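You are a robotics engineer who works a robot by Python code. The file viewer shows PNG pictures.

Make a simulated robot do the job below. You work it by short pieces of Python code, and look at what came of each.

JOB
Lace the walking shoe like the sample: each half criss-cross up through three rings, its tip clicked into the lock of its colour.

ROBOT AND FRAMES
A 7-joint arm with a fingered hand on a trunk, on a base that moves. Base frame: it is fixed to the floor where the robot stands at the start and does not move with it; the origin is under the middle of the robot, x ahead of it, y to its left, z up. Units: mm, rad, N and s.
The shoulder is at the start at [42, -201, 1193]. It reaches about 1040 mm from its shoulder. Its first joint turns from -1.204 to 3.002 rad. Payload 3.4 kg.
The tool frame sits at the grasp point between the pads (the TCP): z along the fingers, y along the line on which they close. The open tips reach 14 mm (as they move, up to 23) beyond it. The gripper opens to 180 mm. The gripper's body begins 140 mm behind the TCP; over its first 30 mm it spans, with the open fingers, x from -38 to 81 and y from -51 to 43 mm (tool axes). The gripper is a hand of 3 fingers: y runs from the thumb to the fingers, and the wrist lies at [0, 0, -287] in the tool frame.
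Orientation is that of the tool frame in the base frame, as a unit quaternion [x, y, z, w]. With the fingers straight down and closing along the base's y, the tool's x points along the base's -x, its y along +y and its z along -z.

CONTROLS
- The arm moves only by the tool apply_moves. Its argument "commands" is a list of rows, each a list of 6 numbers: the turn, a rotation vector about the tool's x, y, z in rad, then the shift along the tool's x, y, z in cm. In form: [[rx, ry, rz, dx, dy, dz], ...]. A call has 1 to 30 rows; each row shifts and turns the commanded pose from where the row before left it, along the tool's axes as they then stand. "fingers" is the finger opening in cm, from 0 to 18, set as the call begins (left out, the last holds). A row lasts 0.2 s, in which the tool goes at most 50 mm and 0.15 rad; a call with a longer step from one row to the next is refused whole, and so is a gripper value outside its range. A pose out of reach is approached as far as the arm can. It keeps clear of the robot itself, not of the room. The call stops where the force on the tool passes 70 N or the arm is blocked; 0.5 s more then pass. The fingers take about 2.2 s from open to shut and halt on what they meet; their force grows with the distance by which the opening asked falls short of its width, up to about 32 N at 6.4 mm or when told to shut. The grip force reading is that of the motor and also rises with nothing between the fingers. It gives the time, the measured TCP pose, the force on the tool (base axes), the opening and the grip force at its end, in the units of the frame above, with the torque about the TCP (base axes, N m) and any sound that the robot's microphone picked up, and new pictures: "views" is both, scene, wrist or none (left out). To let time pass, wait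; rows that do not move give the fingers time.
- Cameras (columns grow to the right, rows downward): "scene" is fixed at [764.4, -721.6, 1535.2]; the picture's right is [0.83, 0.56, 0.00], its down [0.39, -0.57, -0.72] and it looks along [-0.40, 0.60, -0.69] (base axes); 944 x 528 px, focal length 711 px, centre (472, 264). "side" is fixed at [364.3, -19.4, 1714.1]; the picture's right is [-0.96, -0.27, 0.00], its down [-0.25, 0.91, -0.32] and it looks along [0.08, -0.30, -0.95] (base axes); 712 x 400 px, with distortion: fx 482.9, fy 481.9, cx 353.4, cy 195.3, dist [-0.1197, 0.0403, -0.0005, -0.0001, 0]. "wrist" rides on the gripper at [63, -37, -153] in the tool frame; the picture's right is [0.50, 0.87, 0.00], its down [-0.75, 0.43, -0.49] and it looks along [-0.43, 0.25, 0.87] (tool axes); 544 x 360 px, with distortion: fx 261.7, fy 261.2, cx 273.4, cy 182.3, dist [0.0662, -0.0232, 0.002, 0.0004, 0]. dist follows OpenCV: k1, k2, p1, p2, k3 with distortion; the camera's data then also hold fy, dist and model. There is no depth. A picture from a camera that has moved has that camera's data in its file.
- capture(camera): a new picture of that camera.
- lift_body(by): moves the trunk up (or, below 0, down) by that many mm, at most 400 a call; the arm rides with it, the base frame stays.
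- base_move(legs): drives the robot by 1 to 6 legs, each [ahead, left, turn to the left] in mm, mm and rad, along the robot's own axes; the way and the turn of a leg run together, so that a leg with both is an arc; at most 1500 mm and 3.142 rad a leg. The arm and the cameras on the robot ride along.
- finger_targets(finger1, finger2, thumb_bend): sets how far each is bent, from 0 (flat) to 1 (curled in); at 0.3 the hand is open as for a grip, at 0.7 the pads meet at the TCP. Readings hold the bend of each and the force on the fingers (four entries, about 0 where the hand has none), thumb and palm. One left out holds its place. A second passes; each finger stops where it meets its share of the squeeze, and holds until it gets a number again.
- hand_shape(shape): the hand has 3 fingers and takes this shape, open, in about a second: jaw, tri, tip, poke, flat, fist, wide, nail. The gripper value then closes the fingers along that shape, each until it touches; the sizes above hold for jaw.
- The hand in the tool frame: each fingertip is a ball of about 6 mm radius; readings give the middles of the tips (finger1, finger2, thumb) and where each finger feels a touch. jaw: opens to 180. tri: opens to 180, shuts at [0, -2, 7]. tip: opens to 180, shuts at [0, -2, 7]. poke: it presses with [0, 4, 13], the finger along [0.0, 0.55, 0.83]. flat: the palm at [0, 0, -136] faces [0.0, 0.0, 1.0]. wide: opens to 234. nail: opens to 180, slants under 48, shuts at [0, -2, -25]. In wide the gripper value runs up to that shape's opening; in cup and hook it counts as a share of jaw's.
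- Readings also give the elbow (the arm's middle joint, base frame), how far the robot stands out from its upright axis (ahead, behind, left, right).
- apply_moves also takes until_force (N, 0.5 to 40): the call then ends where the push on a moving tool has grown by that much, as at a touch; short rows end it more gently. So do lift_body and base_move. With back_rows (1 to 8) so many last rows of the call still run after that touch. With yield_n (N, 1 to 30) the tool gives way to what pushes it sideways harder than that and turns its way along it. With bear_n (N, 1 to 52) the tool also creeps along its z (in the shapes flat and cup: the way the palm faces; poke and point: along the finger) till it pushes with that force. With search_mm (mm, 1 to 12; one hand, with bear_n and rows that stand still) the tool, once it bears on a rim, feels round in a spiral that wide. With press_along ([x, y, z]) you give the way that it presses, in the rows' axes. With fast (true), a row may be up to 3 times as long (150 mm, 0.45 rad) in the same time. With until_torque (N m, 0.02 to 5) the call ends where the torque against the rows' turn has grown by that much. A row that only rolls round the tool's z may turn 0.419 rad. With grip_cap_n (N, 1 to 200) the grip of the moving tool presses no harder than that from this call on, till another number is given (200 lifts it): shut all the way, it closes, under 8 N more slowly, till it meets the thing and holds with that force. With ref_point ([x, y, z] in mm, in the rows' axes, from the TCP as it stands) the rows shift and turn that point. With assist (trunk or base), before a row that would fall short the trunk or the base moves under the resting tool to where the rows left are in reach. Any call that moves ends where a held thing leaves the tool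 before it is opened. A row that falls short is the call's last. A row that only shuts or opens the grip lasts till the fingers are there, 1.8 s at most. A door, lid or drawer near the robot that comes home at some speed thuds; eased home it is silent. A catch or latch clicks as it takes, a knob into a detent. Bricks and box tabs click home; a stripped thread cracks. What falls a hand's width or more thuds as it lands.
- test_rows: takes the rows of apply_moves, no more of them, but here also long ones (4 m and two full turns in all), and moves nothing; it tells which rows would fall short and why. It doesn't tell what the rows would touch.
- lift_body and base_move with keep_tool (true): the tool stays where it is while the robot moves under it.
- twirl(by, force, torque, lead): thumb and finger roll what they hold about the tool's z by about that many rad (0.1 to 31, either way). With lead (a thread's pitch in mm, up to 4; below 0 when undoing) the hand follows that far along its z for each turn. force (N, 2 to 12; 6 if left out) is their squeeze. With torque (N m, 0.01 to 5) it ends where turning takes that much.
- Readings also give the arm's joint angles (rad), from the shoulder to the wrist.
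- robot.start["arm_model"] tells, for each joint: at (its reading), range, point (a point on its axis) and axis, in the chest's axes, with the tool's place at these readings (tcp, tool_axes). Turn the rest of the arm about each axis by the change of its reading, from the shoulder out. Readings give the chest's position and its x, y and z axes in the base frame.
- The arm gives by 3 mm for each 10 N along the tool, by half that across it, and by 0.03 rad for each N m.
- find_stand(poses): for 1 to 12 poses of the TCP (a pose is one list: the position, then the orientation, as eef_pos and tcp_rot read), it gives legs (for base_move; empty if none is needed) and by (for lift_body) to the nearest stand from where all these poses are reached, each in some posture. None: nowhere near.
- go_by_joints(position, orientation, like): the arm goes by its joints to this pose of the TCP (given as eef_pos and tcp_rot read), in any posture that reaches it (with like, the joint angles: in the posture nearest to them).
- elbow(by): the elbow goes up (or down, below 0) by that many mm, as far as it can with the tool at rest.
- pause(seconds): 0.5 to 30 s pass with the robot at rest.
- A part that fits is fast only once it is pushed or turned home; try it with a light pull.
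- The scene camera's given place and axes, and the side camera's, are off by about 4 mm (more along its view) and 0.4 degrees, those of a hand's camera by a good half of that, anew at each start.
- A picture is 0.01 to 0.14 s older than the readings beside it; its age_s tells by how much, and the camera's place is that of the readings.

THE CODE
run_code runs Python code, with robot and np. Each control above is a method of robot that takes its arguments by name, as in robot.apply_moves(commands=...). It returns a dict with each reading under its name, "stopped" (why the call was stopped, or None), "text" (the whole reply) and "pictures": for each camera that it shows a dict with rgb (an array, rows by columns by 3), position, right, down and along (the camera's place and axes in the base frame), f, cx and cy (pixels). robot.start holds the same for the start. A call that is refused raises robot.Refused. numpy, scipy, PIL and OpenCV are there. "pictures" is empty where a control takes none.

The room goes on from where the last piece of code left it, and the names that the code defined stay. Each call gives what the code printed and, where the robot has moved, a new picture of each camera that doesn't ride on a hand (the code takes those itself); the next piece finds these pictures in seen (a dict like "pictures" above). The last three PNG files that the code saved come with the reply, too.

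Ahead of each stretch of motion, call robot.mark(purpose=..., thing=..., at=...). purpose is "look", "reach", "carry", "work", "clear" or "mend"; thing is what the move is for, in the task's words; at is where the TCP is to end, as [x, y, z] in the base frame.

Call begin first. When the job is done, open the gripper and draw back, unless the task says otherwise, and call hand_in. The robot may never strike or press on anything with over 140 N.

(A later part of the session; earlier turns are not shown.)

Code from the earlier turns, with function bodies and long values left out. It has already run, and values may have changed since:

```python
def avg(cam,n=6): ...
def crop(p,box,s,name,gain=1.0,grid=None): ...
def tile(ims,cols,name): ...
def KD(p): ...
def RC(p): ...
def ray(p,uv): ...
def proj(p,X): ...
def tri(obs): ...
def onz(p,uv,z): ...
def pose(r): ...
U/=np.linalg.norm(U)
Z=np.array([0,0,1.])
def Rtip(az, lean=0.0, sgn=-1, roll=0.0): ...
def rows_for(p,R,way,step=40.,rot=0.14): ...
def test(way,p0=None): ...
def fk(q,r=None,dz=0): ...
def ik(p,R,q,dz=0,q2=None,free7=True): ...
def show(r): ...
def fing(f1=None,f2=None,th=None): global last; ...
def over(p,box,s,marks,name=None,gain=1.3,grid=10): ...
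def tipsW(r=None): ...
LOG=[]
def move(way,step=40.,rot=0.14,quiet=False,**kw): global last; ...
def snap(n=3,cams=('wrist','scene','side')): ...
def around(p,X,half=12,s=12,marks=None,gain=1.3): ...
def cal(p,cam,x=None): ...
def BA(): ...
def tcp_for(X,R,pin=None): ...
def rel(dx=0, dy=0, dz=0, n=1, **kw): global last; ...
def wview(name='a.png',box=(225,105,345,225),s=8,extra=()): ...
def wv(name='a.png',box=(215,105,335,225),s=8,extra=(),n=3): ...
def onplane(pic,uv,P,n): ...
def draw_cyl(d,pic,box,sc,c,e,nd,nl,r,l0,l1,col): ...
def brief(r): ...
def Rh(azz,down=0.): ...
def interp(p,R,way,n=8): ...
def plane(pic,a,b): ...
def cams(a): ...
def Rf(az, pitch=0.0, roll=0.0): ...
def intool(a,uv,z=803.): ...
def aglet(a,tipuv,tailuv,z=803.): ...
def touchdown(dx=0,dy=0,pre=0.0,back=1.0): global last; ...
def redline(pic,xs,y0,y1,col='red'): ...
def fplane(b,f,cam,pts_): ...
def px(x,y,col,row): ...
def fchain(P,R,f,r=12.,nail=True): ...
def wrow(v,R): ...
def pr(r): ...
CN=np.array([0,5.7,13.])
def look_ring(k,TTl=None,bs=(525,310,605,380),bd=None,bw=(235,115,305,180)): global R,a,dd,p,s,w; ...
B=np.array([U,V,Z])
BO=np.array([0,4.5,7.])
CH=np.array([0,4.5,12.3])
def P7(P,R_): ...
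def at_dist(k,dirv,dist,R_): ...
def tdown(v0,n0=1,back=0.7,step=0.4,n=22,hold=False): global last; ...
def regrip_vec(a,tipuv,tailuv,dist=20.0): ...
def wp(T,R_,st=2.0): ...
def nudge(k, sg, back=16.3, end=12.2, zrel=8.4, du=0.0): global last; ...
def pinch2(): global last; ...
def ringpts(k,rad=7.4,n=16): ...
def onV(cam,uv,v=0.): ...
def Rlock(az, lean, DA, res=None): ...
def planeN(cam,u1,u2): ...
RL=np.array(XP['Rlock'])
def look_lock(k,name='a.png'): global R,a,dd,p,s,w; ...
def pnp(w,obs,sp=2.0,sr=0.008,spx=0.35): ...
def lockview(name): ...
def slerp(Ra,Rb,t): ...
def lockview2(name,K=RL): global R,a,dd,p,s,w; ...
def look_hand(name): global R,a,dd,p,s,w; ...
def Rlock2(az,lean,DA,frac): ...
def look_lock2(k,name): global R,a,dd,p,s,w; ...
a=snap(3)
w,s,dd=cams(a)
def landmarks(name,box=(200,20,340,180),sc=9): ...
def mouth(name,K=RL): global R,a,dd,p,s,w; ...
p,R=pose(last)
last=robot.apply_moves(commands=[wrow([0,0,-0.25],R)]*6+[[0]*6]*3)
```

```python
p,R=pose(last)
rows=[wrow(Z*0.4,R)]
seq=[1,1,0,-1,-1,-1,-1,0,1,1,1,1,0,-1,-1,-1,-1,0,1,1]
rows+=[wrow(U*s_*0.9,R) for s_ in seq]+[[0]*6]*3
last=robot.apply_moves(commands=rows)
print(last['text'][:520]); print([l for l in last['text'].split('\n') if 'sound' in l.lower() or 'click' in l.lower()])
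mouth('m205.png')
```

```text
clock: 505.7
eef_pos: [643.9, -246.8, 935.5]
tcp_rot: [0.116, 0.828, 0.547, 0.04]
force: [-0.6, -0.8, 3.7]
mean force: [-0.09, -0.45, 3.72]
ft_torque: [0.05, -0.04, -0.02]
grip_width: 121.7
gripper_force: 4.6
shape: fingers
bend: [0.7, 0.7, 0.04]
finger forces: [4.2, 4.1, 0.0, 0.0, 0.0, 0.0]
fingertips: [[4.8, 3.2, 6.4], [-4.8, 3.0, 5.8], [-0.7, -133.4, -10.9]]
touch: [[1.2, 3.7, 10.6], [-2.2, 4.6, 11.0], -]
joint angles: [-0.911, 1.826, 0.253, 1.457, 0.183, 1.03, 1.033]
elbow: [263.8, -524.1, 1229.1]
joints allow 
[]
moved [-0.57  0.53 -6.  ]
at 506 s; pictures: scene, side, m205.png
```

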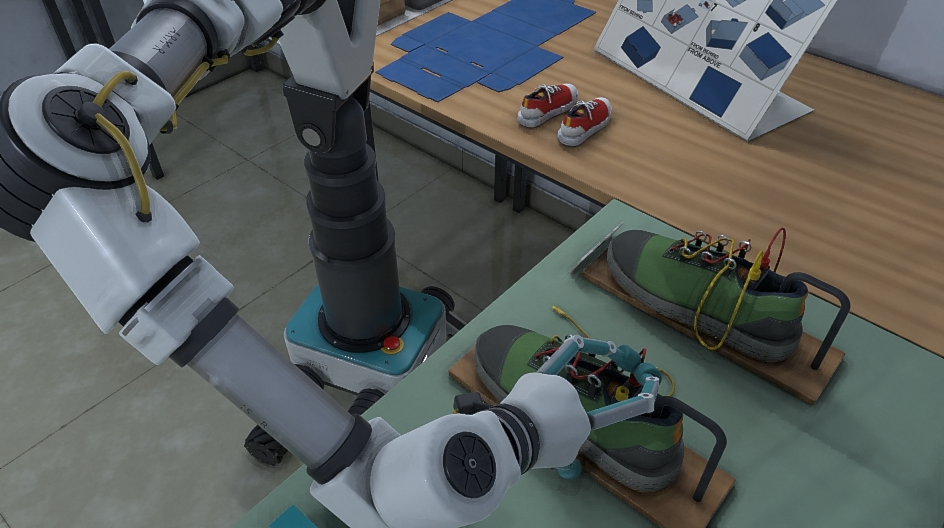

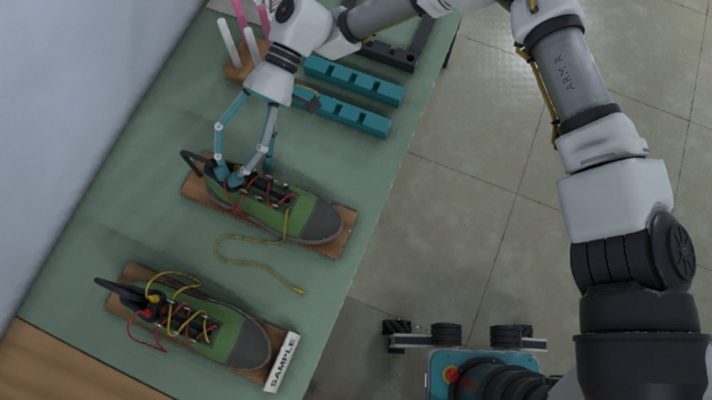

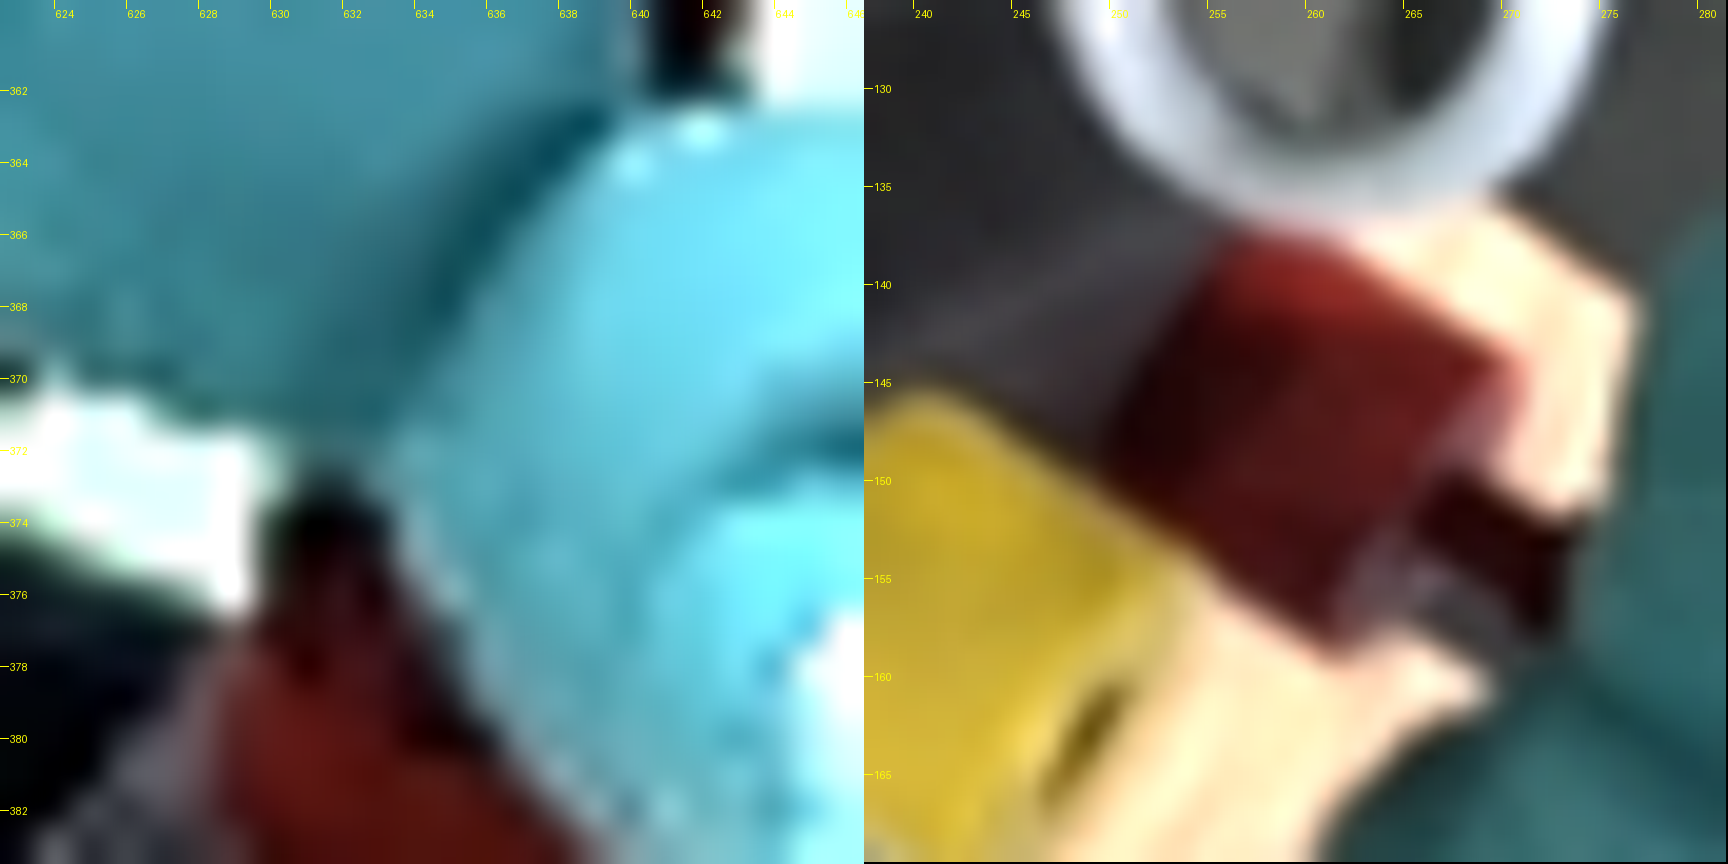

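```python
seenc=set()
for i,o in enumerate(LOG):
    r=o['r']
    if r['clock'] in seenc: continue
    seenc.add(r['clock'])
    ff=r['finger forces'][:3]
    if max(ff)>0.5:
        print(i,r['clock'],'ff',ff,'gf',r['gripper_force'],'b',r['bend'],'tips',r['fingertips'],'touch',r.get('touch'),'F',r.get('mean force',r['force']))
```

```text
0.8, -118.0, -1.8]] touch [[6.6, 9.8, 9.2], [-8.5, 11.1, 10.3], None] F [-1.5, -1.9, -0.4]
103 267.2 ff [4.2, 3.3, 0.1] gf 4.2 b [0.7, 0.71, 0.17] tips [[4.6, 1.9, 5.9], [-4.2, -1.7, 5.3], [0.8, -118.0, -1.8]] touch [[3.3, 3.9, 12.1], [-1.4, 1.5, 12.7], None] F [-0.12, -0.52, 0.11]
104 270.1 ff [4.0, 3.6, 0.0] gf 4.0 b [0.7, 0.71, 0.17] tips [[5.3, 2.8, 6.1], [-3.4, 0.1, 5.4], [0.8, -118.0, -1.8]] touch [[3.1, 3.8, 12.0], [-2.8, 2.2, 13.2], None] F [-0.8, 0.6, -0.2]
105 272.8 ff [3.8, 3.6, 0.0] gf 3.7 b [0.7, 0.71, 0.17] tips [[5.0, 4.2, 5.6], [-3.4, 0.1, 5.4], [0.8, -118.0, -1.8]] touch [[3.4, 4.2, 11.9], [-2.7, 2.2, 13.3], None] F [-0.1, 0.1, 0.8]
106 274.2 ff [3.9, 3.5, 0.0] gf 3.1 b [0.7, 0.71, 0.17] tips [[5.0, 4.2, 5.6], [-3.4, 0.1, 5.4], [0.8, -118.0, -1.8]] touch [[3.1, 3.4, 12.2], [-2.0, 1.7, 13.5], None] F [-0.6, 0.4, 0.8]
107 276.0 ff [3.9, 3.5, 0.0] gf 4.2 b [0.7, 0.71, 0.17] tips [[5.0, 4.2, 5.6], [-3.4, 0.1, 5.4], [0.8, -118.0, -1.8]] touch [[3.5, 3.8, 12.2], [-1.4, 1.6, 13.2], None] F [0.4, -0.5, 0.1]
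108 284.9 ff [3.9, 3.5, 0.0] gf 4.1 b [0.7, 0.71, 0.17] tips [[4.4, 4.5, 5.7], [-4.4, -0.6, 6.0], [0.8, -118.0, -1.8]] touch [[2.8, 2.9, 11.3], [-1.8, 2.2, 13.1], None] F [1.0, -0.2, -0.4]
111 293.9 ff [3.2, 3.2, 0.0] gf 3.3 b [0.7, 0.7, 0.17] tips [[5.9, 2.2, 6.4], [-4.4, 1.7, 5.9], [0.8, -118.0, -1.8]] touch [[3.2, 5.1, 13.2], [-2.3, 5.0, 12.0], None] F [-0.3, 0.1, 0.9]
112 299.1 ff [3.1, 3.0, 0.0] gf 3.2 b [0.7, 0.7, 0.17] tips [[5.9, 2.2, 6.4], [-4.4, 1.7, 5.9], [0.8, -118.0, -1.8]] touch [[2.7, 5.0, 13.0], [-1.3, 4.9, 11.4], None] F [0.6, -1.0, 0.7]
113 300.8 ff [3.0, 3.2, 0.0] gf 3.0 b [0.7, 0.7, 0.17] tips [[5.9, 2.2, 6.4], [-4.4, 1.7, 5.9], [0.8, -118.0, -1.8]] touch [[2.9, 5.4, 13.4], [-2.6, 5.1, 11.7], None] F [-0.3, 0.1, -0.5]
114 304.4 ff [3.9, 3.4, 0.1] gf 4.3 b [0.7, 0.7, 0.17] tips [[4.7, 2.6, 6.4], [-5.3, 3.0, 5.9], [0.8, -118.0, -1.8]] touch [[3.1, 3.8, 12.3], [-2.4, 6.9, 11.6], None] F [-0.4, -0.9, 0.2]
122 325.8 ff [3.9, 4.0, 0.0] gf 3.6 b [0.7, 0.7, 0.17] tips [[5.5, 2.4, 6.2], [-4.8, 1.5, 5.6], [0.8, -118.0, -1.8]] touch [[2.3, 4.1, 10.8], [-1.2, 3.9, 10.4], None] F [0.01, 0.33, 0.23]
123 329.3 ff [4.4, 4.3, 0.0] gf 4.2 b [0.7, 0.7, 0.17] tips [[5.5, 2.4, 6.2], [-4.8, 1.5, 5.6], [0.8, -118.0, -1.8]] touch [[2.0, 4.4, 12.1], [-1.8, 4.4, 11.2], None] F [-0.2, -0.5, -0.9]
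124 335.4 ff [4.8, 5.0, 0.0] gf 5.2 b [0.7, 0.7, 0.17] tips [[5.3, 3.1, 5.8], [-4.8, 1.5, 5.6], [0.8, -118.0, -1.8]] touch [[2.4, 4.5, 10.6], [-1.7, 3.8, 11.0], None] F [0.2, -0.3, -0.1]
125 340.0 ff [4.8, 4.9, 0.0] gf 5.2 b [0.7, 0.7, 0.17] tips [[3.9, 2.4, 6.1], [-4.8, 1.5, 5.6], [0.8, -118.0, -1.8]] touch [[1.9, 3.8, 11.3], [-2.4, 4.0, 10.8], None] F [0.0, 0.4, 0.5]
129 353.8 ff [3.6, 3.9, 0.0] gf 3.4 b [0.71, 0.7, 0.17] tips [[4.8, 2.0, 7.2], [-5.1, 0.1, 6.5], [0.8, -118.0, -1.8]] touch [[0.9, 4.3, 11.9], [-1.8, 2.4, 10.6], None] F [0.05, -0.07, 0.18]
130 357.7 ff [2.9, 3.1, 0.1] gf 3.6 b [0.71, 0.7, 0.03] tips [[2.6, 3.2, 6.2], [-6.2, 0.3, 7.1], [0.1, -135.1, -12.7]] touch [[0.1, 3.9, 12.4], [-3.5, 2.1, 11.1], None] F [-0.4, 0.0, 0.7]
131 361.9 ff [3.1, 3.1, 0.0] gf 3.6 b [0.71, 0.7, 0.03] tips [[2.6, 3.2, 6.2], [-6.2, 0.3, 7.1], [0.1, -135.1, -12.7]] touch [[1.3, 4.1, 11.5], [-2.9, 1.2, 10.6], None] F [0.1, 0.6, 0.1]
132 364.6 ff [3.1, 3.1, 0.0] gf 3.4 b [0.71, 0.7, 0.03] tips [[2.6, 3.2, 6.2], [-6.2, 0.3, 7.1], [0.1, -135.1, -12.7]] touch [[-0.1, 4.5, 12.0], [-4.1, 2.9, 10.3], None] F [0.0, -0.3, 0.5]
134 366.9 ff [2.2, 3.7, 0.0] gf 3.2 b [0.71, 0.7, 0.03] tips [[1.0, 4.1, 5.5], [-7.4, -1.1, 7.0], [0.1, -135.1, -12.7]] touch [[-0.5, 6.0, 10.9], [-3.3, 3.3, 12.2], None] F [-0.2, 0.7, 1.4]
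135 367.9 ff [2.4, 3.7, 0.0] gf 3.0 b [0.71, 0.7, 0.03] tips [[1.0, 4.1, 5.5], [-5.7, 0.2, 7.0], [0.1, -135.1, -12.7]] touch [[-1.3, 6.1, 11.0], [-4.1, 1.7, 12.3], None] F [0.11, 0.13, 1.03]
136 371.4 ff [2.0, 4.2, 0.0] gf 2.9 b [0.71, 0.69, 0.0] tips [[1.2, 5.2, 6.3], [-7.9, 1.7, 7.7], [0.4, -137.6, -15.1]] touch [[-1.3, 6.7, 11.7], [-5.1, 3.9, 12.3], None] F [-0.4, -1.1, 2.8]
138 373.7 ff [6.6, 5.1, 0.0] gf 6.1 b [0.72, 0.7, 0.0] tips [[3.8, -1.0, 3.4], [-6.7, 1.6, 7.1], [0.4, -137.6, -15.1]] touch [[1.3, -1.0, 11.4], [-4.1, 6.3, 12.6], None] F [-0.3, 0.28, 2.38]
144 387.7 ff [3.1, 3.4, 0.0] gf 5.8 b [0.7, 0.69, 0.7] tips [[6.5, 2.8, 8.1], [-6.0, 3.7, 7.6], [0.3, -6.8, 8.7]] touch [[2.2, 1.4, 7.4], [-3.5, 0.9, 6.5], [-0.8, -3.6, 8.8]] F [-0.13, -0.32, 0.33]
145 389.5 ff [4.0, 3.8, 0.0] gf 5.7 b [0.7, 0.69, 0.7] tips [[5.7, 3.0, 6.3], [-5.6, 3.4, 6.6], [-0.4, -7.0, 6.7]] touch [[2.1, 1.3, 7.0], [-2.8, 1.7, 6.9], [-1.3, -2.7, 8.7]] F [-0.56, 0.56, 3.26]
149 410.2 ff [0.0, 2.0, 0.0] gf 0.4 b [0.68, 0.68, 0.26] tips [[9.1, 5.6, 7.2], [-8.9, 5.2, 8.3], [0.5, -103.1, 5.0]] touch [None, [-35.7, 26.3, -24.7], None] F [-0.6, 1.6, 0.1]
150 412.6 ff [3.8, 3.7, 0.1] gf 3.6 b [0.7, 0.71, 0.26] tips [[5.4, -0.1, 6.3], [-4.5, 0.2, 5.6], [0.5, -103.1, 5.0]] touch [[3.5, 2.1, 13.9], [-1.2, 3.3, 13.1], None] F [0.14, 0.17, 0.05]
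151 418.8 ff [3.5, 3.6, 0.1] gf 3.6 b [0.7, 0.71, 0.26] tips [[5.4, -0.1, 6.3], [-4.6, 2.9, 6.4], [0.5, -103.1, 5.0]] touch [[3.3, 2.4, 13.6], [-0.8, 3.0, 13.1], None] F [0.1, 0.0, -0.1]
152 426.2 ff [2.8, 3.0, 0.1] gf 3.2 b [0.7, 0.71, 0.0] tips [[5.4, -0.1, 6.3], [-4.6, 2.9, 6.4], [-0.2, -138.1, -14.8]] touch [[3.2, 2.3, 14.1], [-1.3, 4.2, 13.3], None] F [0.0, 0.3, -0.1]
158 449.2 ff [3.1, 3.4, 0.1] gf 2.7 b [0.7, 0.69, 0.24] tips [[5.8, 2.6, 6.9], [-6.8, 4.3, 7.2], [-0.5, -101.9, 5.1]] touch [[1.9, 3.3, 9.0], [-2.7, 3.6, 10.0], None] F [0.03, 0.0, 1.14]
162 460.2 ff [1.8, 0.0, 0.1] gf 0.8 b [0.69, 0.68, 0.0] tips [[9.1, 4.7, 5.8], [-8.9, 5.4, 6.9], [-0.3, -149.1, -23.5]] touch [[54.2, 31.2, -65.8], None, None] F [0.6, 1.4, -0.5]
168 469.6 ff [3.5, 3.7, 0.0] gf 4.1 b [0.7, 0.7, 0.0] tips [[6.6, 1.4, 7.8], [-4.7, 2.6, 7.6], [0.5, -148.5, -23.2]] touch [[3.0, 4.1, 13.8], [-1.8, 4.6, 13.4], None] F [0.1, 0.06, 0.12]
170 475.3 ff [3.7, 3.6, 0.1] gf 3.9 b [0.7, 0.7, 0.0] tips [[4.8, 0.6, 6.7], [-5.0, 1.1, 7.5], [0.5, -148.5, -23.2]] touch [[2.1, 3.3, 12.1], [-2.5, 3.0, 12.5], None] F [0.06, 0.21, 0.65]
171 479.7 ff [3.9, 3.9, 0.0] gf 4.0 b [0.7, 0.7, 0.0] tips [[5.2, 1.4, 8.0], [-4.6, 2.3, 6.8], [0.5, -148.5, -23.2]] touch [[2.2, 2.8, 11.7], [-2.2, 3.1, 12.4], None] F [0.4, 0.9, 0.1]
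172 484.7 ff [3.0, 3.1, 0.0] gf 3.2 b [0.7, 0.7, 0.0] tips [[5.2, 1.4, 8.0], [-4.6, 2.3, 6.8], [0.0, -138.9, -16.0]] touch [[2.2, 3.7, 12.4], [-2.6, 3.9, 12.0], None] F [-0.5, 0.1, 0.2]
174 486.1 ff [3.1, 3.2, 0.0] gf 3.3 b [0.7, 0.7, 0.0] tips [[5.2, 1.4, 8.0], [-4.6, 2.3, 6.8], [0.0, -138.9, -16.0]] touch [[2.2, 3.9, 12.0], [-1.6, 4.2, 12.0], None] F [-0.6, 1.0, 0.7]
175 488.9 ff [3.1, 3.1, 0.0] gf 3.1 b [0.7, 0.7, 0.0] tips [[4.4, 2.8, 7.1], [-5.1, 3.3, 6.7], [0.0, -138.9, -16.0]] touch [[1.8, 5.2, 11.7], [-2.7, 4.9, 12.0], None] F [0.5, -0.2, 0.7]
176 492.5 ff [4.9, 4.9, 0.0] gf 4.6 b [0.71, 0.7, 0.04] tips [[4.3, 1.6, 6.3], [-5.4, 2.5, 5.9], [-0.7, -133.4, -10.9]] touch [[0.7, 4.1, 11.2], [-2.3, 3.7, 11.5], None] F [0.84, 0.38, 4.67]
179 494.0 ff [4.9, 5.2, 0.0] gf 5.0 b [0.7, 0.7, 0.04] tips [[4.6, 2.8, 5.1], [-5.9, 2.8, 7.2], [-0.7, -133.4, -10.9]] touch [[1.3, 5.5, 11.3], [-2.1, 3.5, 12.2], None] F [-0.12, 0.47, 4.81]
180 497.0 ff [5.0, 5.1, 0.0] gf 5.1 b [0.7, 0.7, 0.04] tips [[4.6, 2.8, 5.1], [-4.8, 3.0, 5.8], [-0.7, -133.4, -10.9]] touch [[1.4, 5.1, 10.9], [-1.9, 3.8, 10.5], None] F [0.27, 0.19, 4.72]
181 498.9 ff [5.4, 5.6, 0.0] gf 4.4 b [0.7, 0.7, 0.04] tips [[4.6, 2.8, 5.1], [-4.8, 3.0, 5.8], [-0.7, -133.4, -10.9]] touch [[0.6, 5.2, 11.3], [-2.0, 4.6, 11.2], None] F [0.23, -0.39, 5.97]
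182 500.8 ff [5.4, 5.6, 0.1] gf 5.7 b [0.7, 0.7, 0.04] tips [[4.6, 2.8, 5.1], [-4.8, 3.0, 5.8], [-0.7, -133.4, -10.9]] touch [[1.2, 4.8, 11.1], [-2.4, 4.3, 11.1], None] F [-0.01, -0.8, 6.22]
183 505.7 ff [4.2, 4.1, 0.0] gf 4.6 b [0.7, 0.7, 0.04] tips [[4.8, 3.2, 6.4], [-4.8, 3.0, 5.8], [-0.7, -133.4, -10.9]] touch [[1.2, 3.7, 10.6], [-2.2, 4.6, 11.0], None] F [-0.09, -0.45, 3.72]
at 506 s; pictures: none, as the robot has not moved
```

```python
robot.mark(purpose='clear',thing='let go of the red tip standing in its lock',at=[643.9,-246.8,936])
last=robot.finger_targets(finger1=0.665,finger2=0.665); pr(last)
lockview2('lv206.png')
print(CN,BO,CH)
```

```text
t 506.7 None fingers pos [642.3, -247.7, 934.2] ff [0.0, 0.0, 0.1] gf 0.1 tips [[13.0, 8.4, 6.7], [-12.9, 7.0, 6.4], [-0.7, -133.4, -10.9]] touch None
tcp-lock [ -3.2  -10.73  10.61]
[ 0.   5.7 13. ] [0.  4.5 7. ] [ 0.   4.5 12.3]
at 507 s; pictures: scene, side, lv206.png
```

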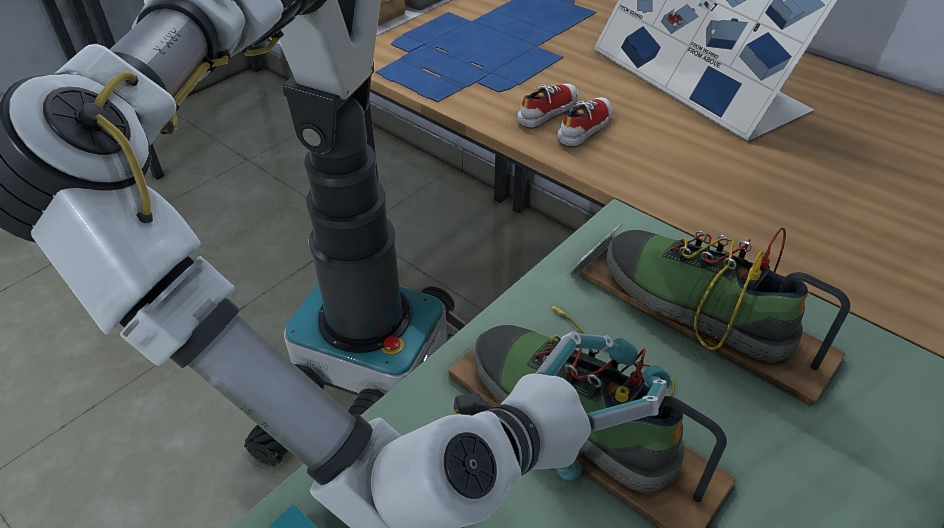

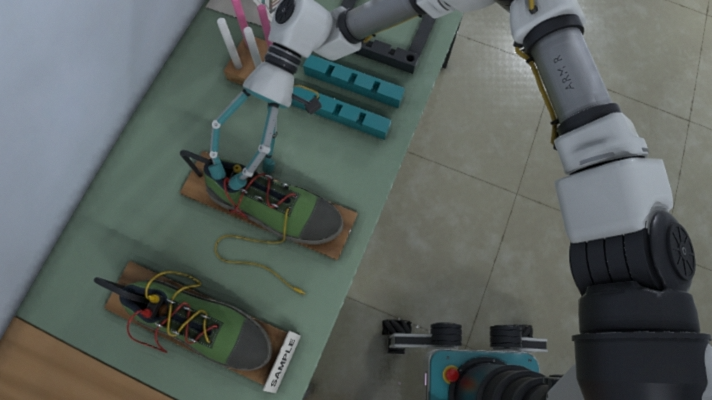

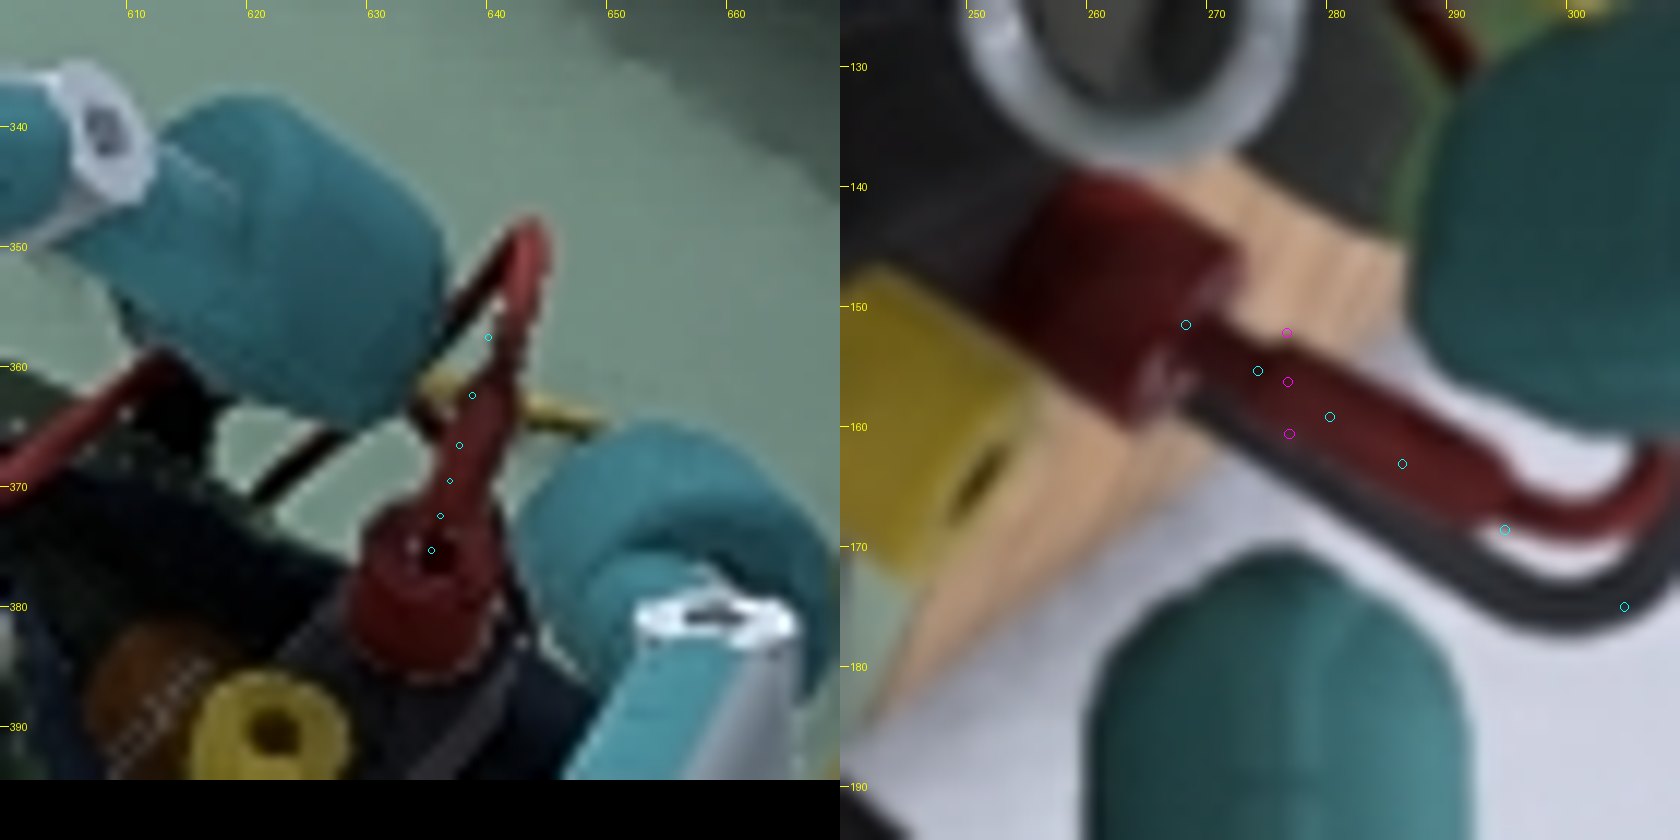

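```python
ud=proj(dd,RL).astype(int); us=proj(s,RL).astype(int)
tile([crop(a['side'],(ud[0]-30,ud[1]-25,ud[0]+30,ud[1]+45),13,None,1.8,5),crop(a['wrist'],(240,90,330,195),8.7,None,1.6,10)],2,'l207.png')
```

```text
at 507 s; pictures: l207.png
```

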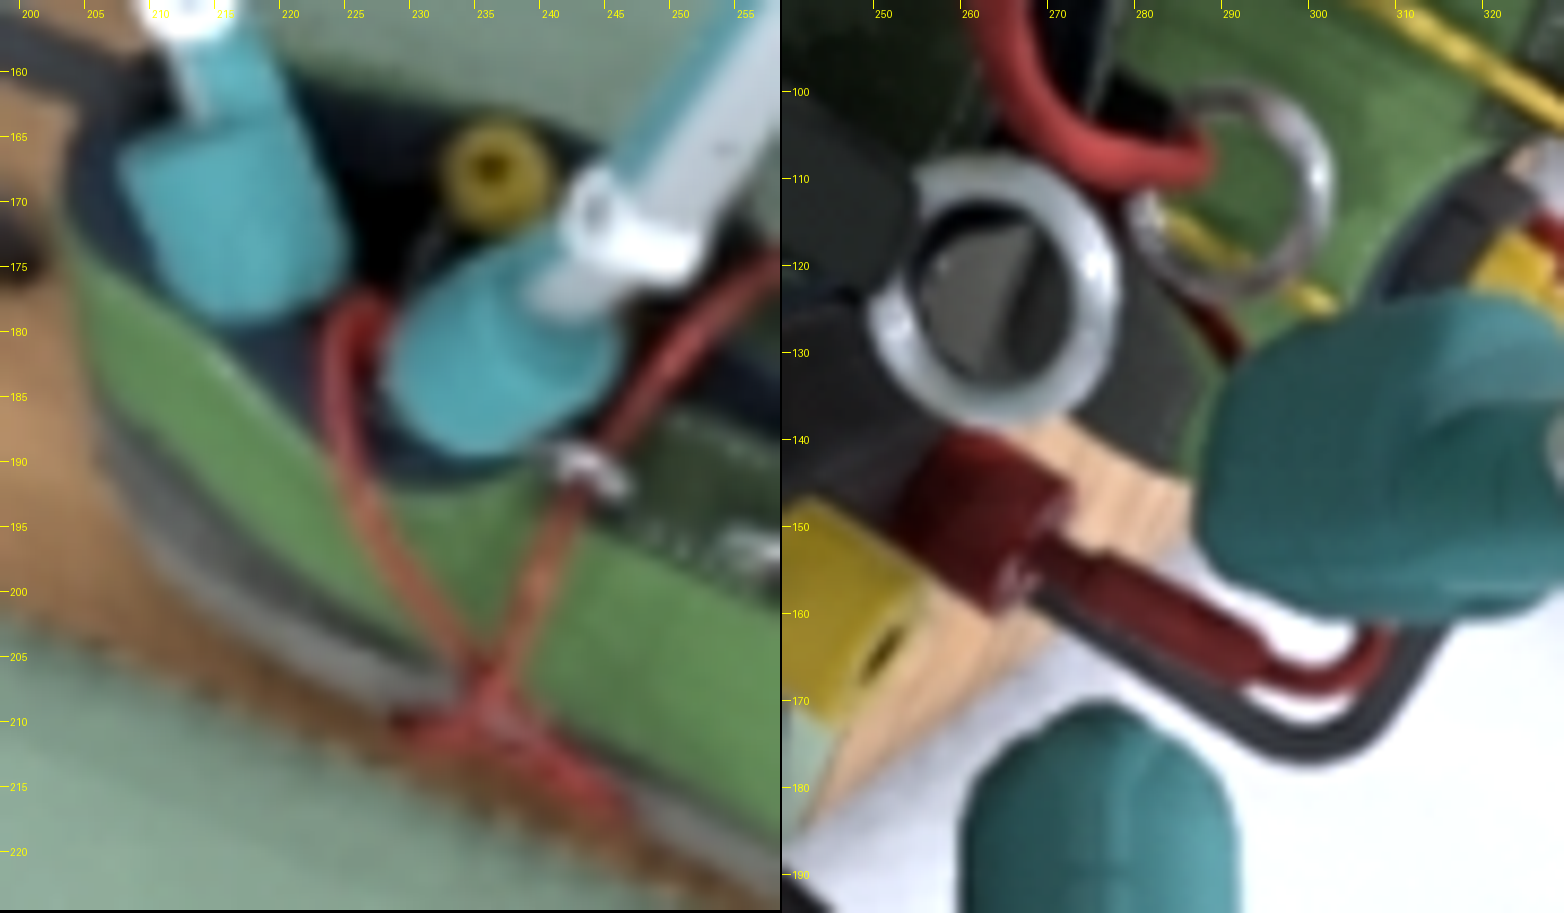

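```python
K=np.array(RL)
top,_=tri([(s,np.array([635.3,375.4])),(w,np.array([268.8,152.7]))]); print('top',B@(top-K),_)
tl,_=tri([(s,np.array([640.7,361.8])),(w,np.array([294.2,165.9]))]); print('tail',B@(tl-K),_, 'rel top',B@(tl-top))
for uv in [(224.3,186),(225.5,192),(228,198),(233,205)]:
    for z in (950,955): print(uv,z,B@(onz(dd,np.array(uv),z)-K))
ap,_=tri([(s,np.array([643.8,348.8])),(dd,np.array([224.8,189]))]); print('apex',B@(ap-K),_)
```

```text
top [ 0.14 -0.77  0.85] [array([0.  , 0.02]), array([ 0.02, -0.01])]
tail [ 0.33  3.55 20.11] [array([-0.02, -0.05]), array([-0.07,  0.03])] rel top [ 0.19  4.32 19.26]
(224.3, 186) 950 [-6.73 19.14 26.41]
(224.3, 186) 955 [-8.71 20.22 31.41]
(225.5, 192) 950 [-13.58  27.85  26.41]
(225.5, 192) 955 [-15.52  28.87  31.41]
(228, 198) 950 [-22.4   35.64  26.41]
(228, 198) 955 [-24.28  36.6   31.41]
(233, 205) 950 [-35.81  43.27  26.41]
(233, 205) 955 [-37.6   44.18  31.41]
apex [-6.91 21.96 18.59] [array([-0.04,  0.  ]), array([-0.02,  0.  ])]
at 507 s; pictures: none, as the robot has not moved
```

```python
K=np.array(RL); TAIL=K+B.T@np.array([0.25,3.9,19.6])
Ru=Rtip(-87,0)
goal=TAIL+Z*21
robot.mark(purpose='reach',thing='tail of the red tip, with three fingers from above',at=[float(x) for x in goal])
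way=[(K+B.T@np.array([-1.5,-12,24]),Rtip(-100,-54)),(K+B.T@np.array([0,-3,38]),Rtip(-93,-27)),(goal,Ru)]
move(way,step=25,rot=0.12,quiet=True); pr(last)
for i in range(4):
    last=robot.finger_targets(finger1=0.66,finger2=0.66,thumb_bend=0.66); pr(last)
    if last['bend'][2]>0.64: break
lockview2('lv208.png')
```

```text
err [ 1.28  0.61 -0.59] [ 0.01 -0.34 -0.14]
t 509.7 None fingers pos [648.8, -233.0, 963.6] ff [0.0, 0.0, 0.0] gf 0.0 tips [[13.0, 8.4, 6.7], [-12.9, 7.0, 6.4], [-0.7, -133.4, -10.9]] touch None
t 511.1 None fingers pos [649.1, -233.2, 964.1] ff [0.0, 0.0, 0.1] gf 0.0 tips [[13.0, 8.4, 6.7], [-12.9, 7.0, 6.4], [-0.1, -100.2, 5.8]] touch None
t 512.6 None fingers pos [649.1, -233.2, 964.1] ff [0.0, 0.0, 0.0] gf 0.1 tips [[13.0, 8.4, 6.7], [-12.9, 7.0, 6.4], [0.7, -62.1, 14.4]] touch None
t 514.0 None fingers pos [649.1, -233.2, 964.1] ff [0.1, 0.0, 0.0] gf 0.1 tips [[13.0, 8.4, 6.7], [-12.9, 7.0, 6.4], [-0.2, -26.4, 12.9]] touch None
tcp-lock [ 1.77  4.5  40.51]
at 514 s; pictures: scene, side, lv208.png
```

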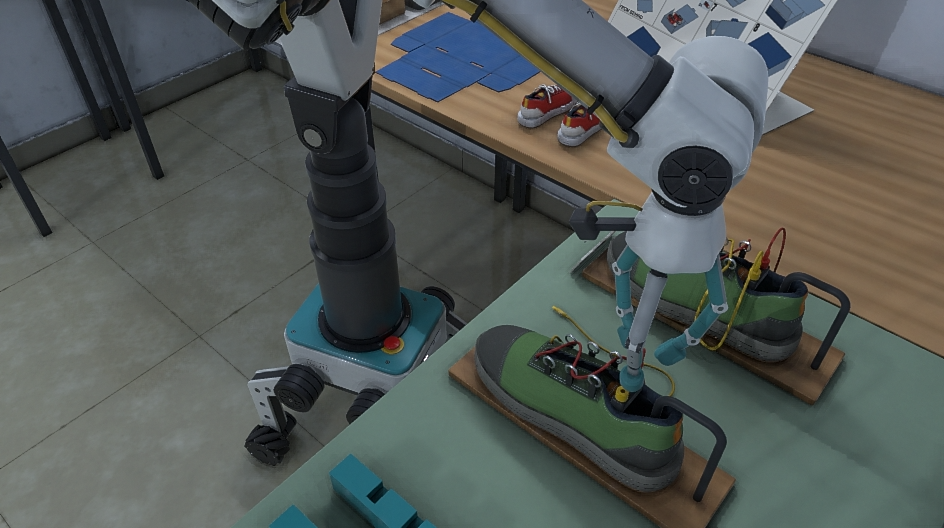

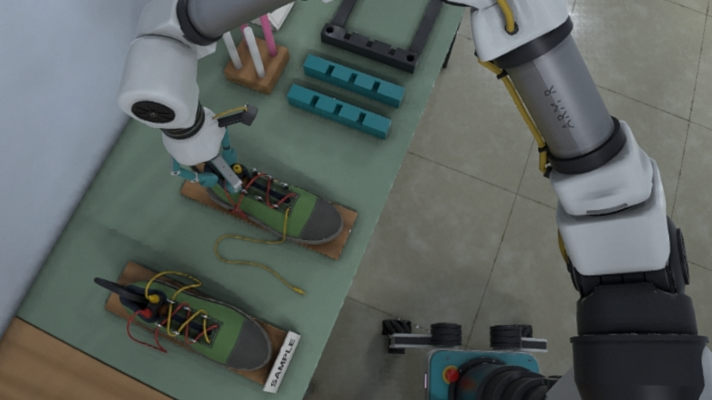

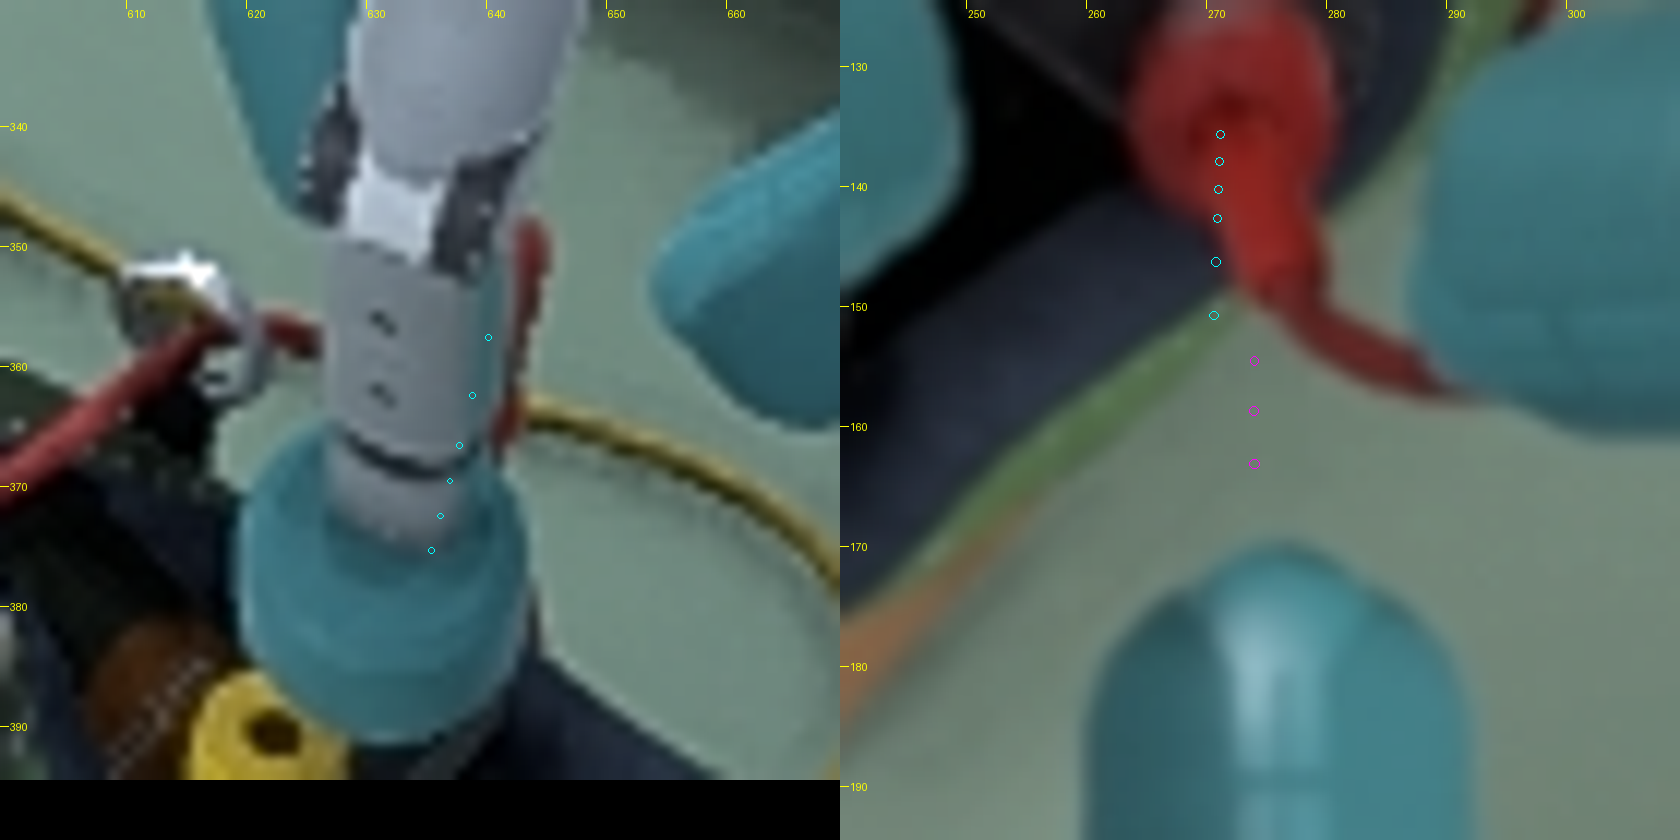

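```python
def tool_at(w,uv,z):
    o,v=ray(w,np.array(uv,float)); o=R.T@(o-p); v=R.T@v
    return o+v*(z-o[2])/v[2]
p,R=pose(last)
for z in (20,21,22): print('tail',tool_at(w,(276.3,147.3),z),'lock',tool_at(w,(271.9,135.3),z+19.6))
t_=tool_at(w,(276.3,147.3),20.9)
d=R@(t_-np.array([0,0.3,10.5])); print(B@d)
last=robot.apply_moves(commands=[wrow(d/3,R)]*3); pr(last)
last=robot.finger_targets(finger1=0.678,finger2=0.678,thumb_bend=0.678); pr(last)
lockview2('lv209.png')
```

```text
tail [ 3.43 -0.11 20.  ] lock [ 3.58 -3.95 39.6 ]
tail [ 3.09  0.1  21.  ] lock [ 3.28 -3.78 40.6 ]
tail [ 2.74  0.3  22.  ] lock [ 2.97 -3.61 41.6 ]
[ -2.97  -0.75 -10.42]
t 515.2 None fingers pos [645.6, -234.0, 954.6] ff [0.0, 0.0, 0.0] gf 0.2 tips [[13.0, 8.4, 6.7], [-12.9, 7.0, 6.4], [-0.1, -17.0, 7.6]] touch None
t 516.1 None fingers pos [645.6, -234.1, 954.5] ff [0.0, 0.1, 0.0] gf 0.2 tips [[12.1, 6.8, 6.4], [-11.5, 6.5, 7.2], [0.2, -12.5, 7.5]] touch None
tcp-lock [-1.59  3.18 30.91]
at 516 s; pictures: scene, side, lv209.png
```

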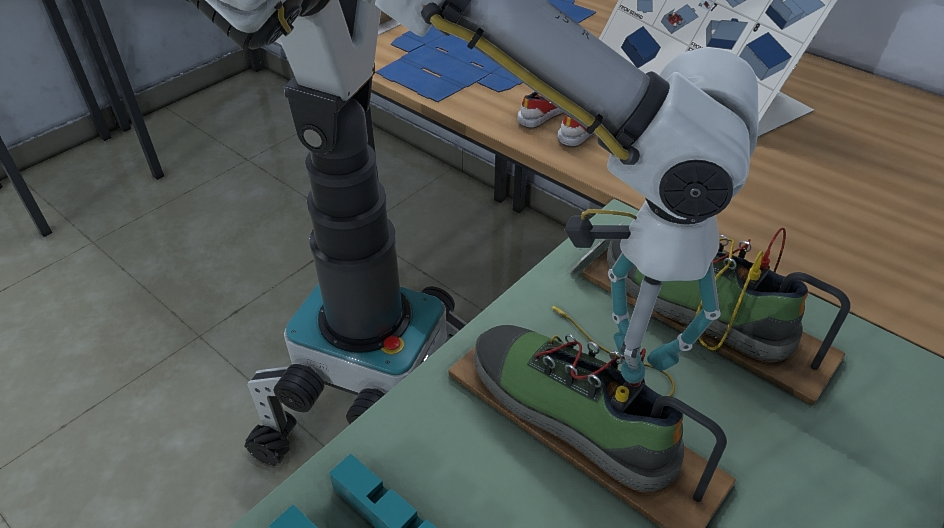

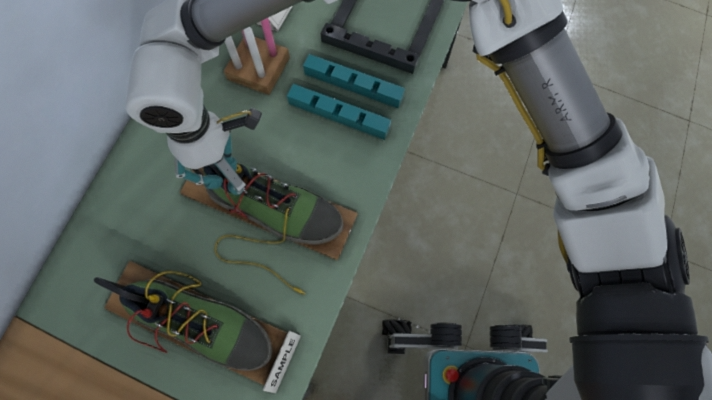

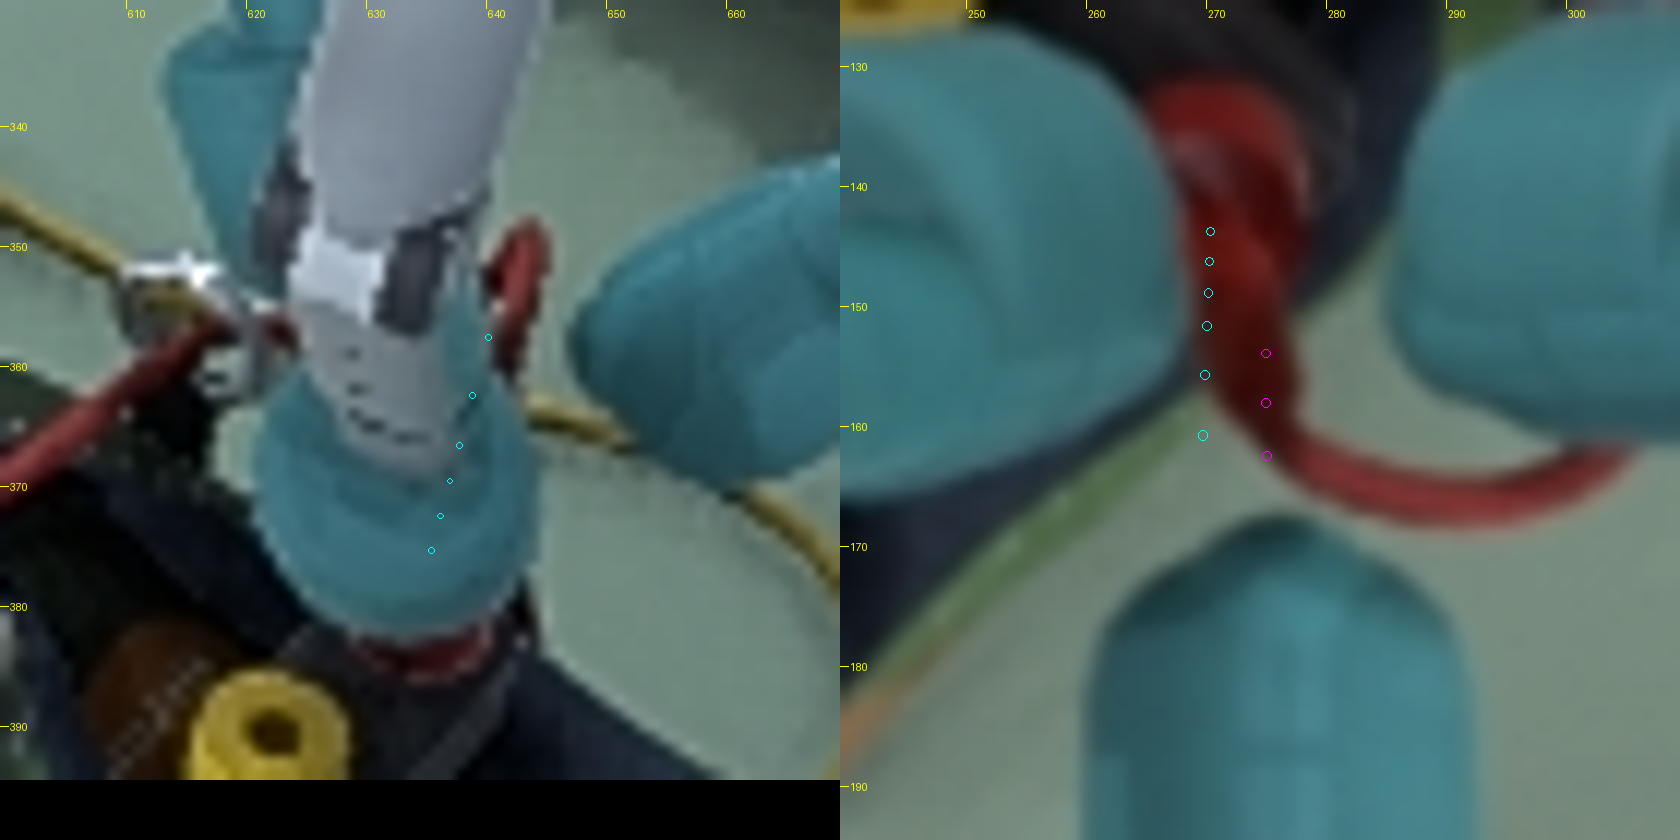

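```python
p,R=pose(last)
print('tail',tool_at(w,(274.3,157.3),11))
last=robot.finger_targets(finger1=0.70,finger2=0.70,thumb_bend=0.70); pr(last); print(last['finger forces'],last['force'])
lockview2('lv210.png')
```

```text
tail [-1.28  0.18 11.  ]
t 517.5 None fingers pos [645.6, -234.3, 954.6] ff [0.0, 0.1, 0.1] gf 0.4 tips [[7.3, 4.1, 7.5], [-6.6, 3.9, 6.6], [0.1, -6.1, 6.8]] touch [None, None, [0.6, -2.1, 10.4]]
[0.0, 0.1, 0.1, 0.0, 1.0, 0.1] [0.2, -0.5, -0.1]
tcp-lock [-1.57  2.98 31.01]
at 518 s; pictures: scene, side, lv210.png
```

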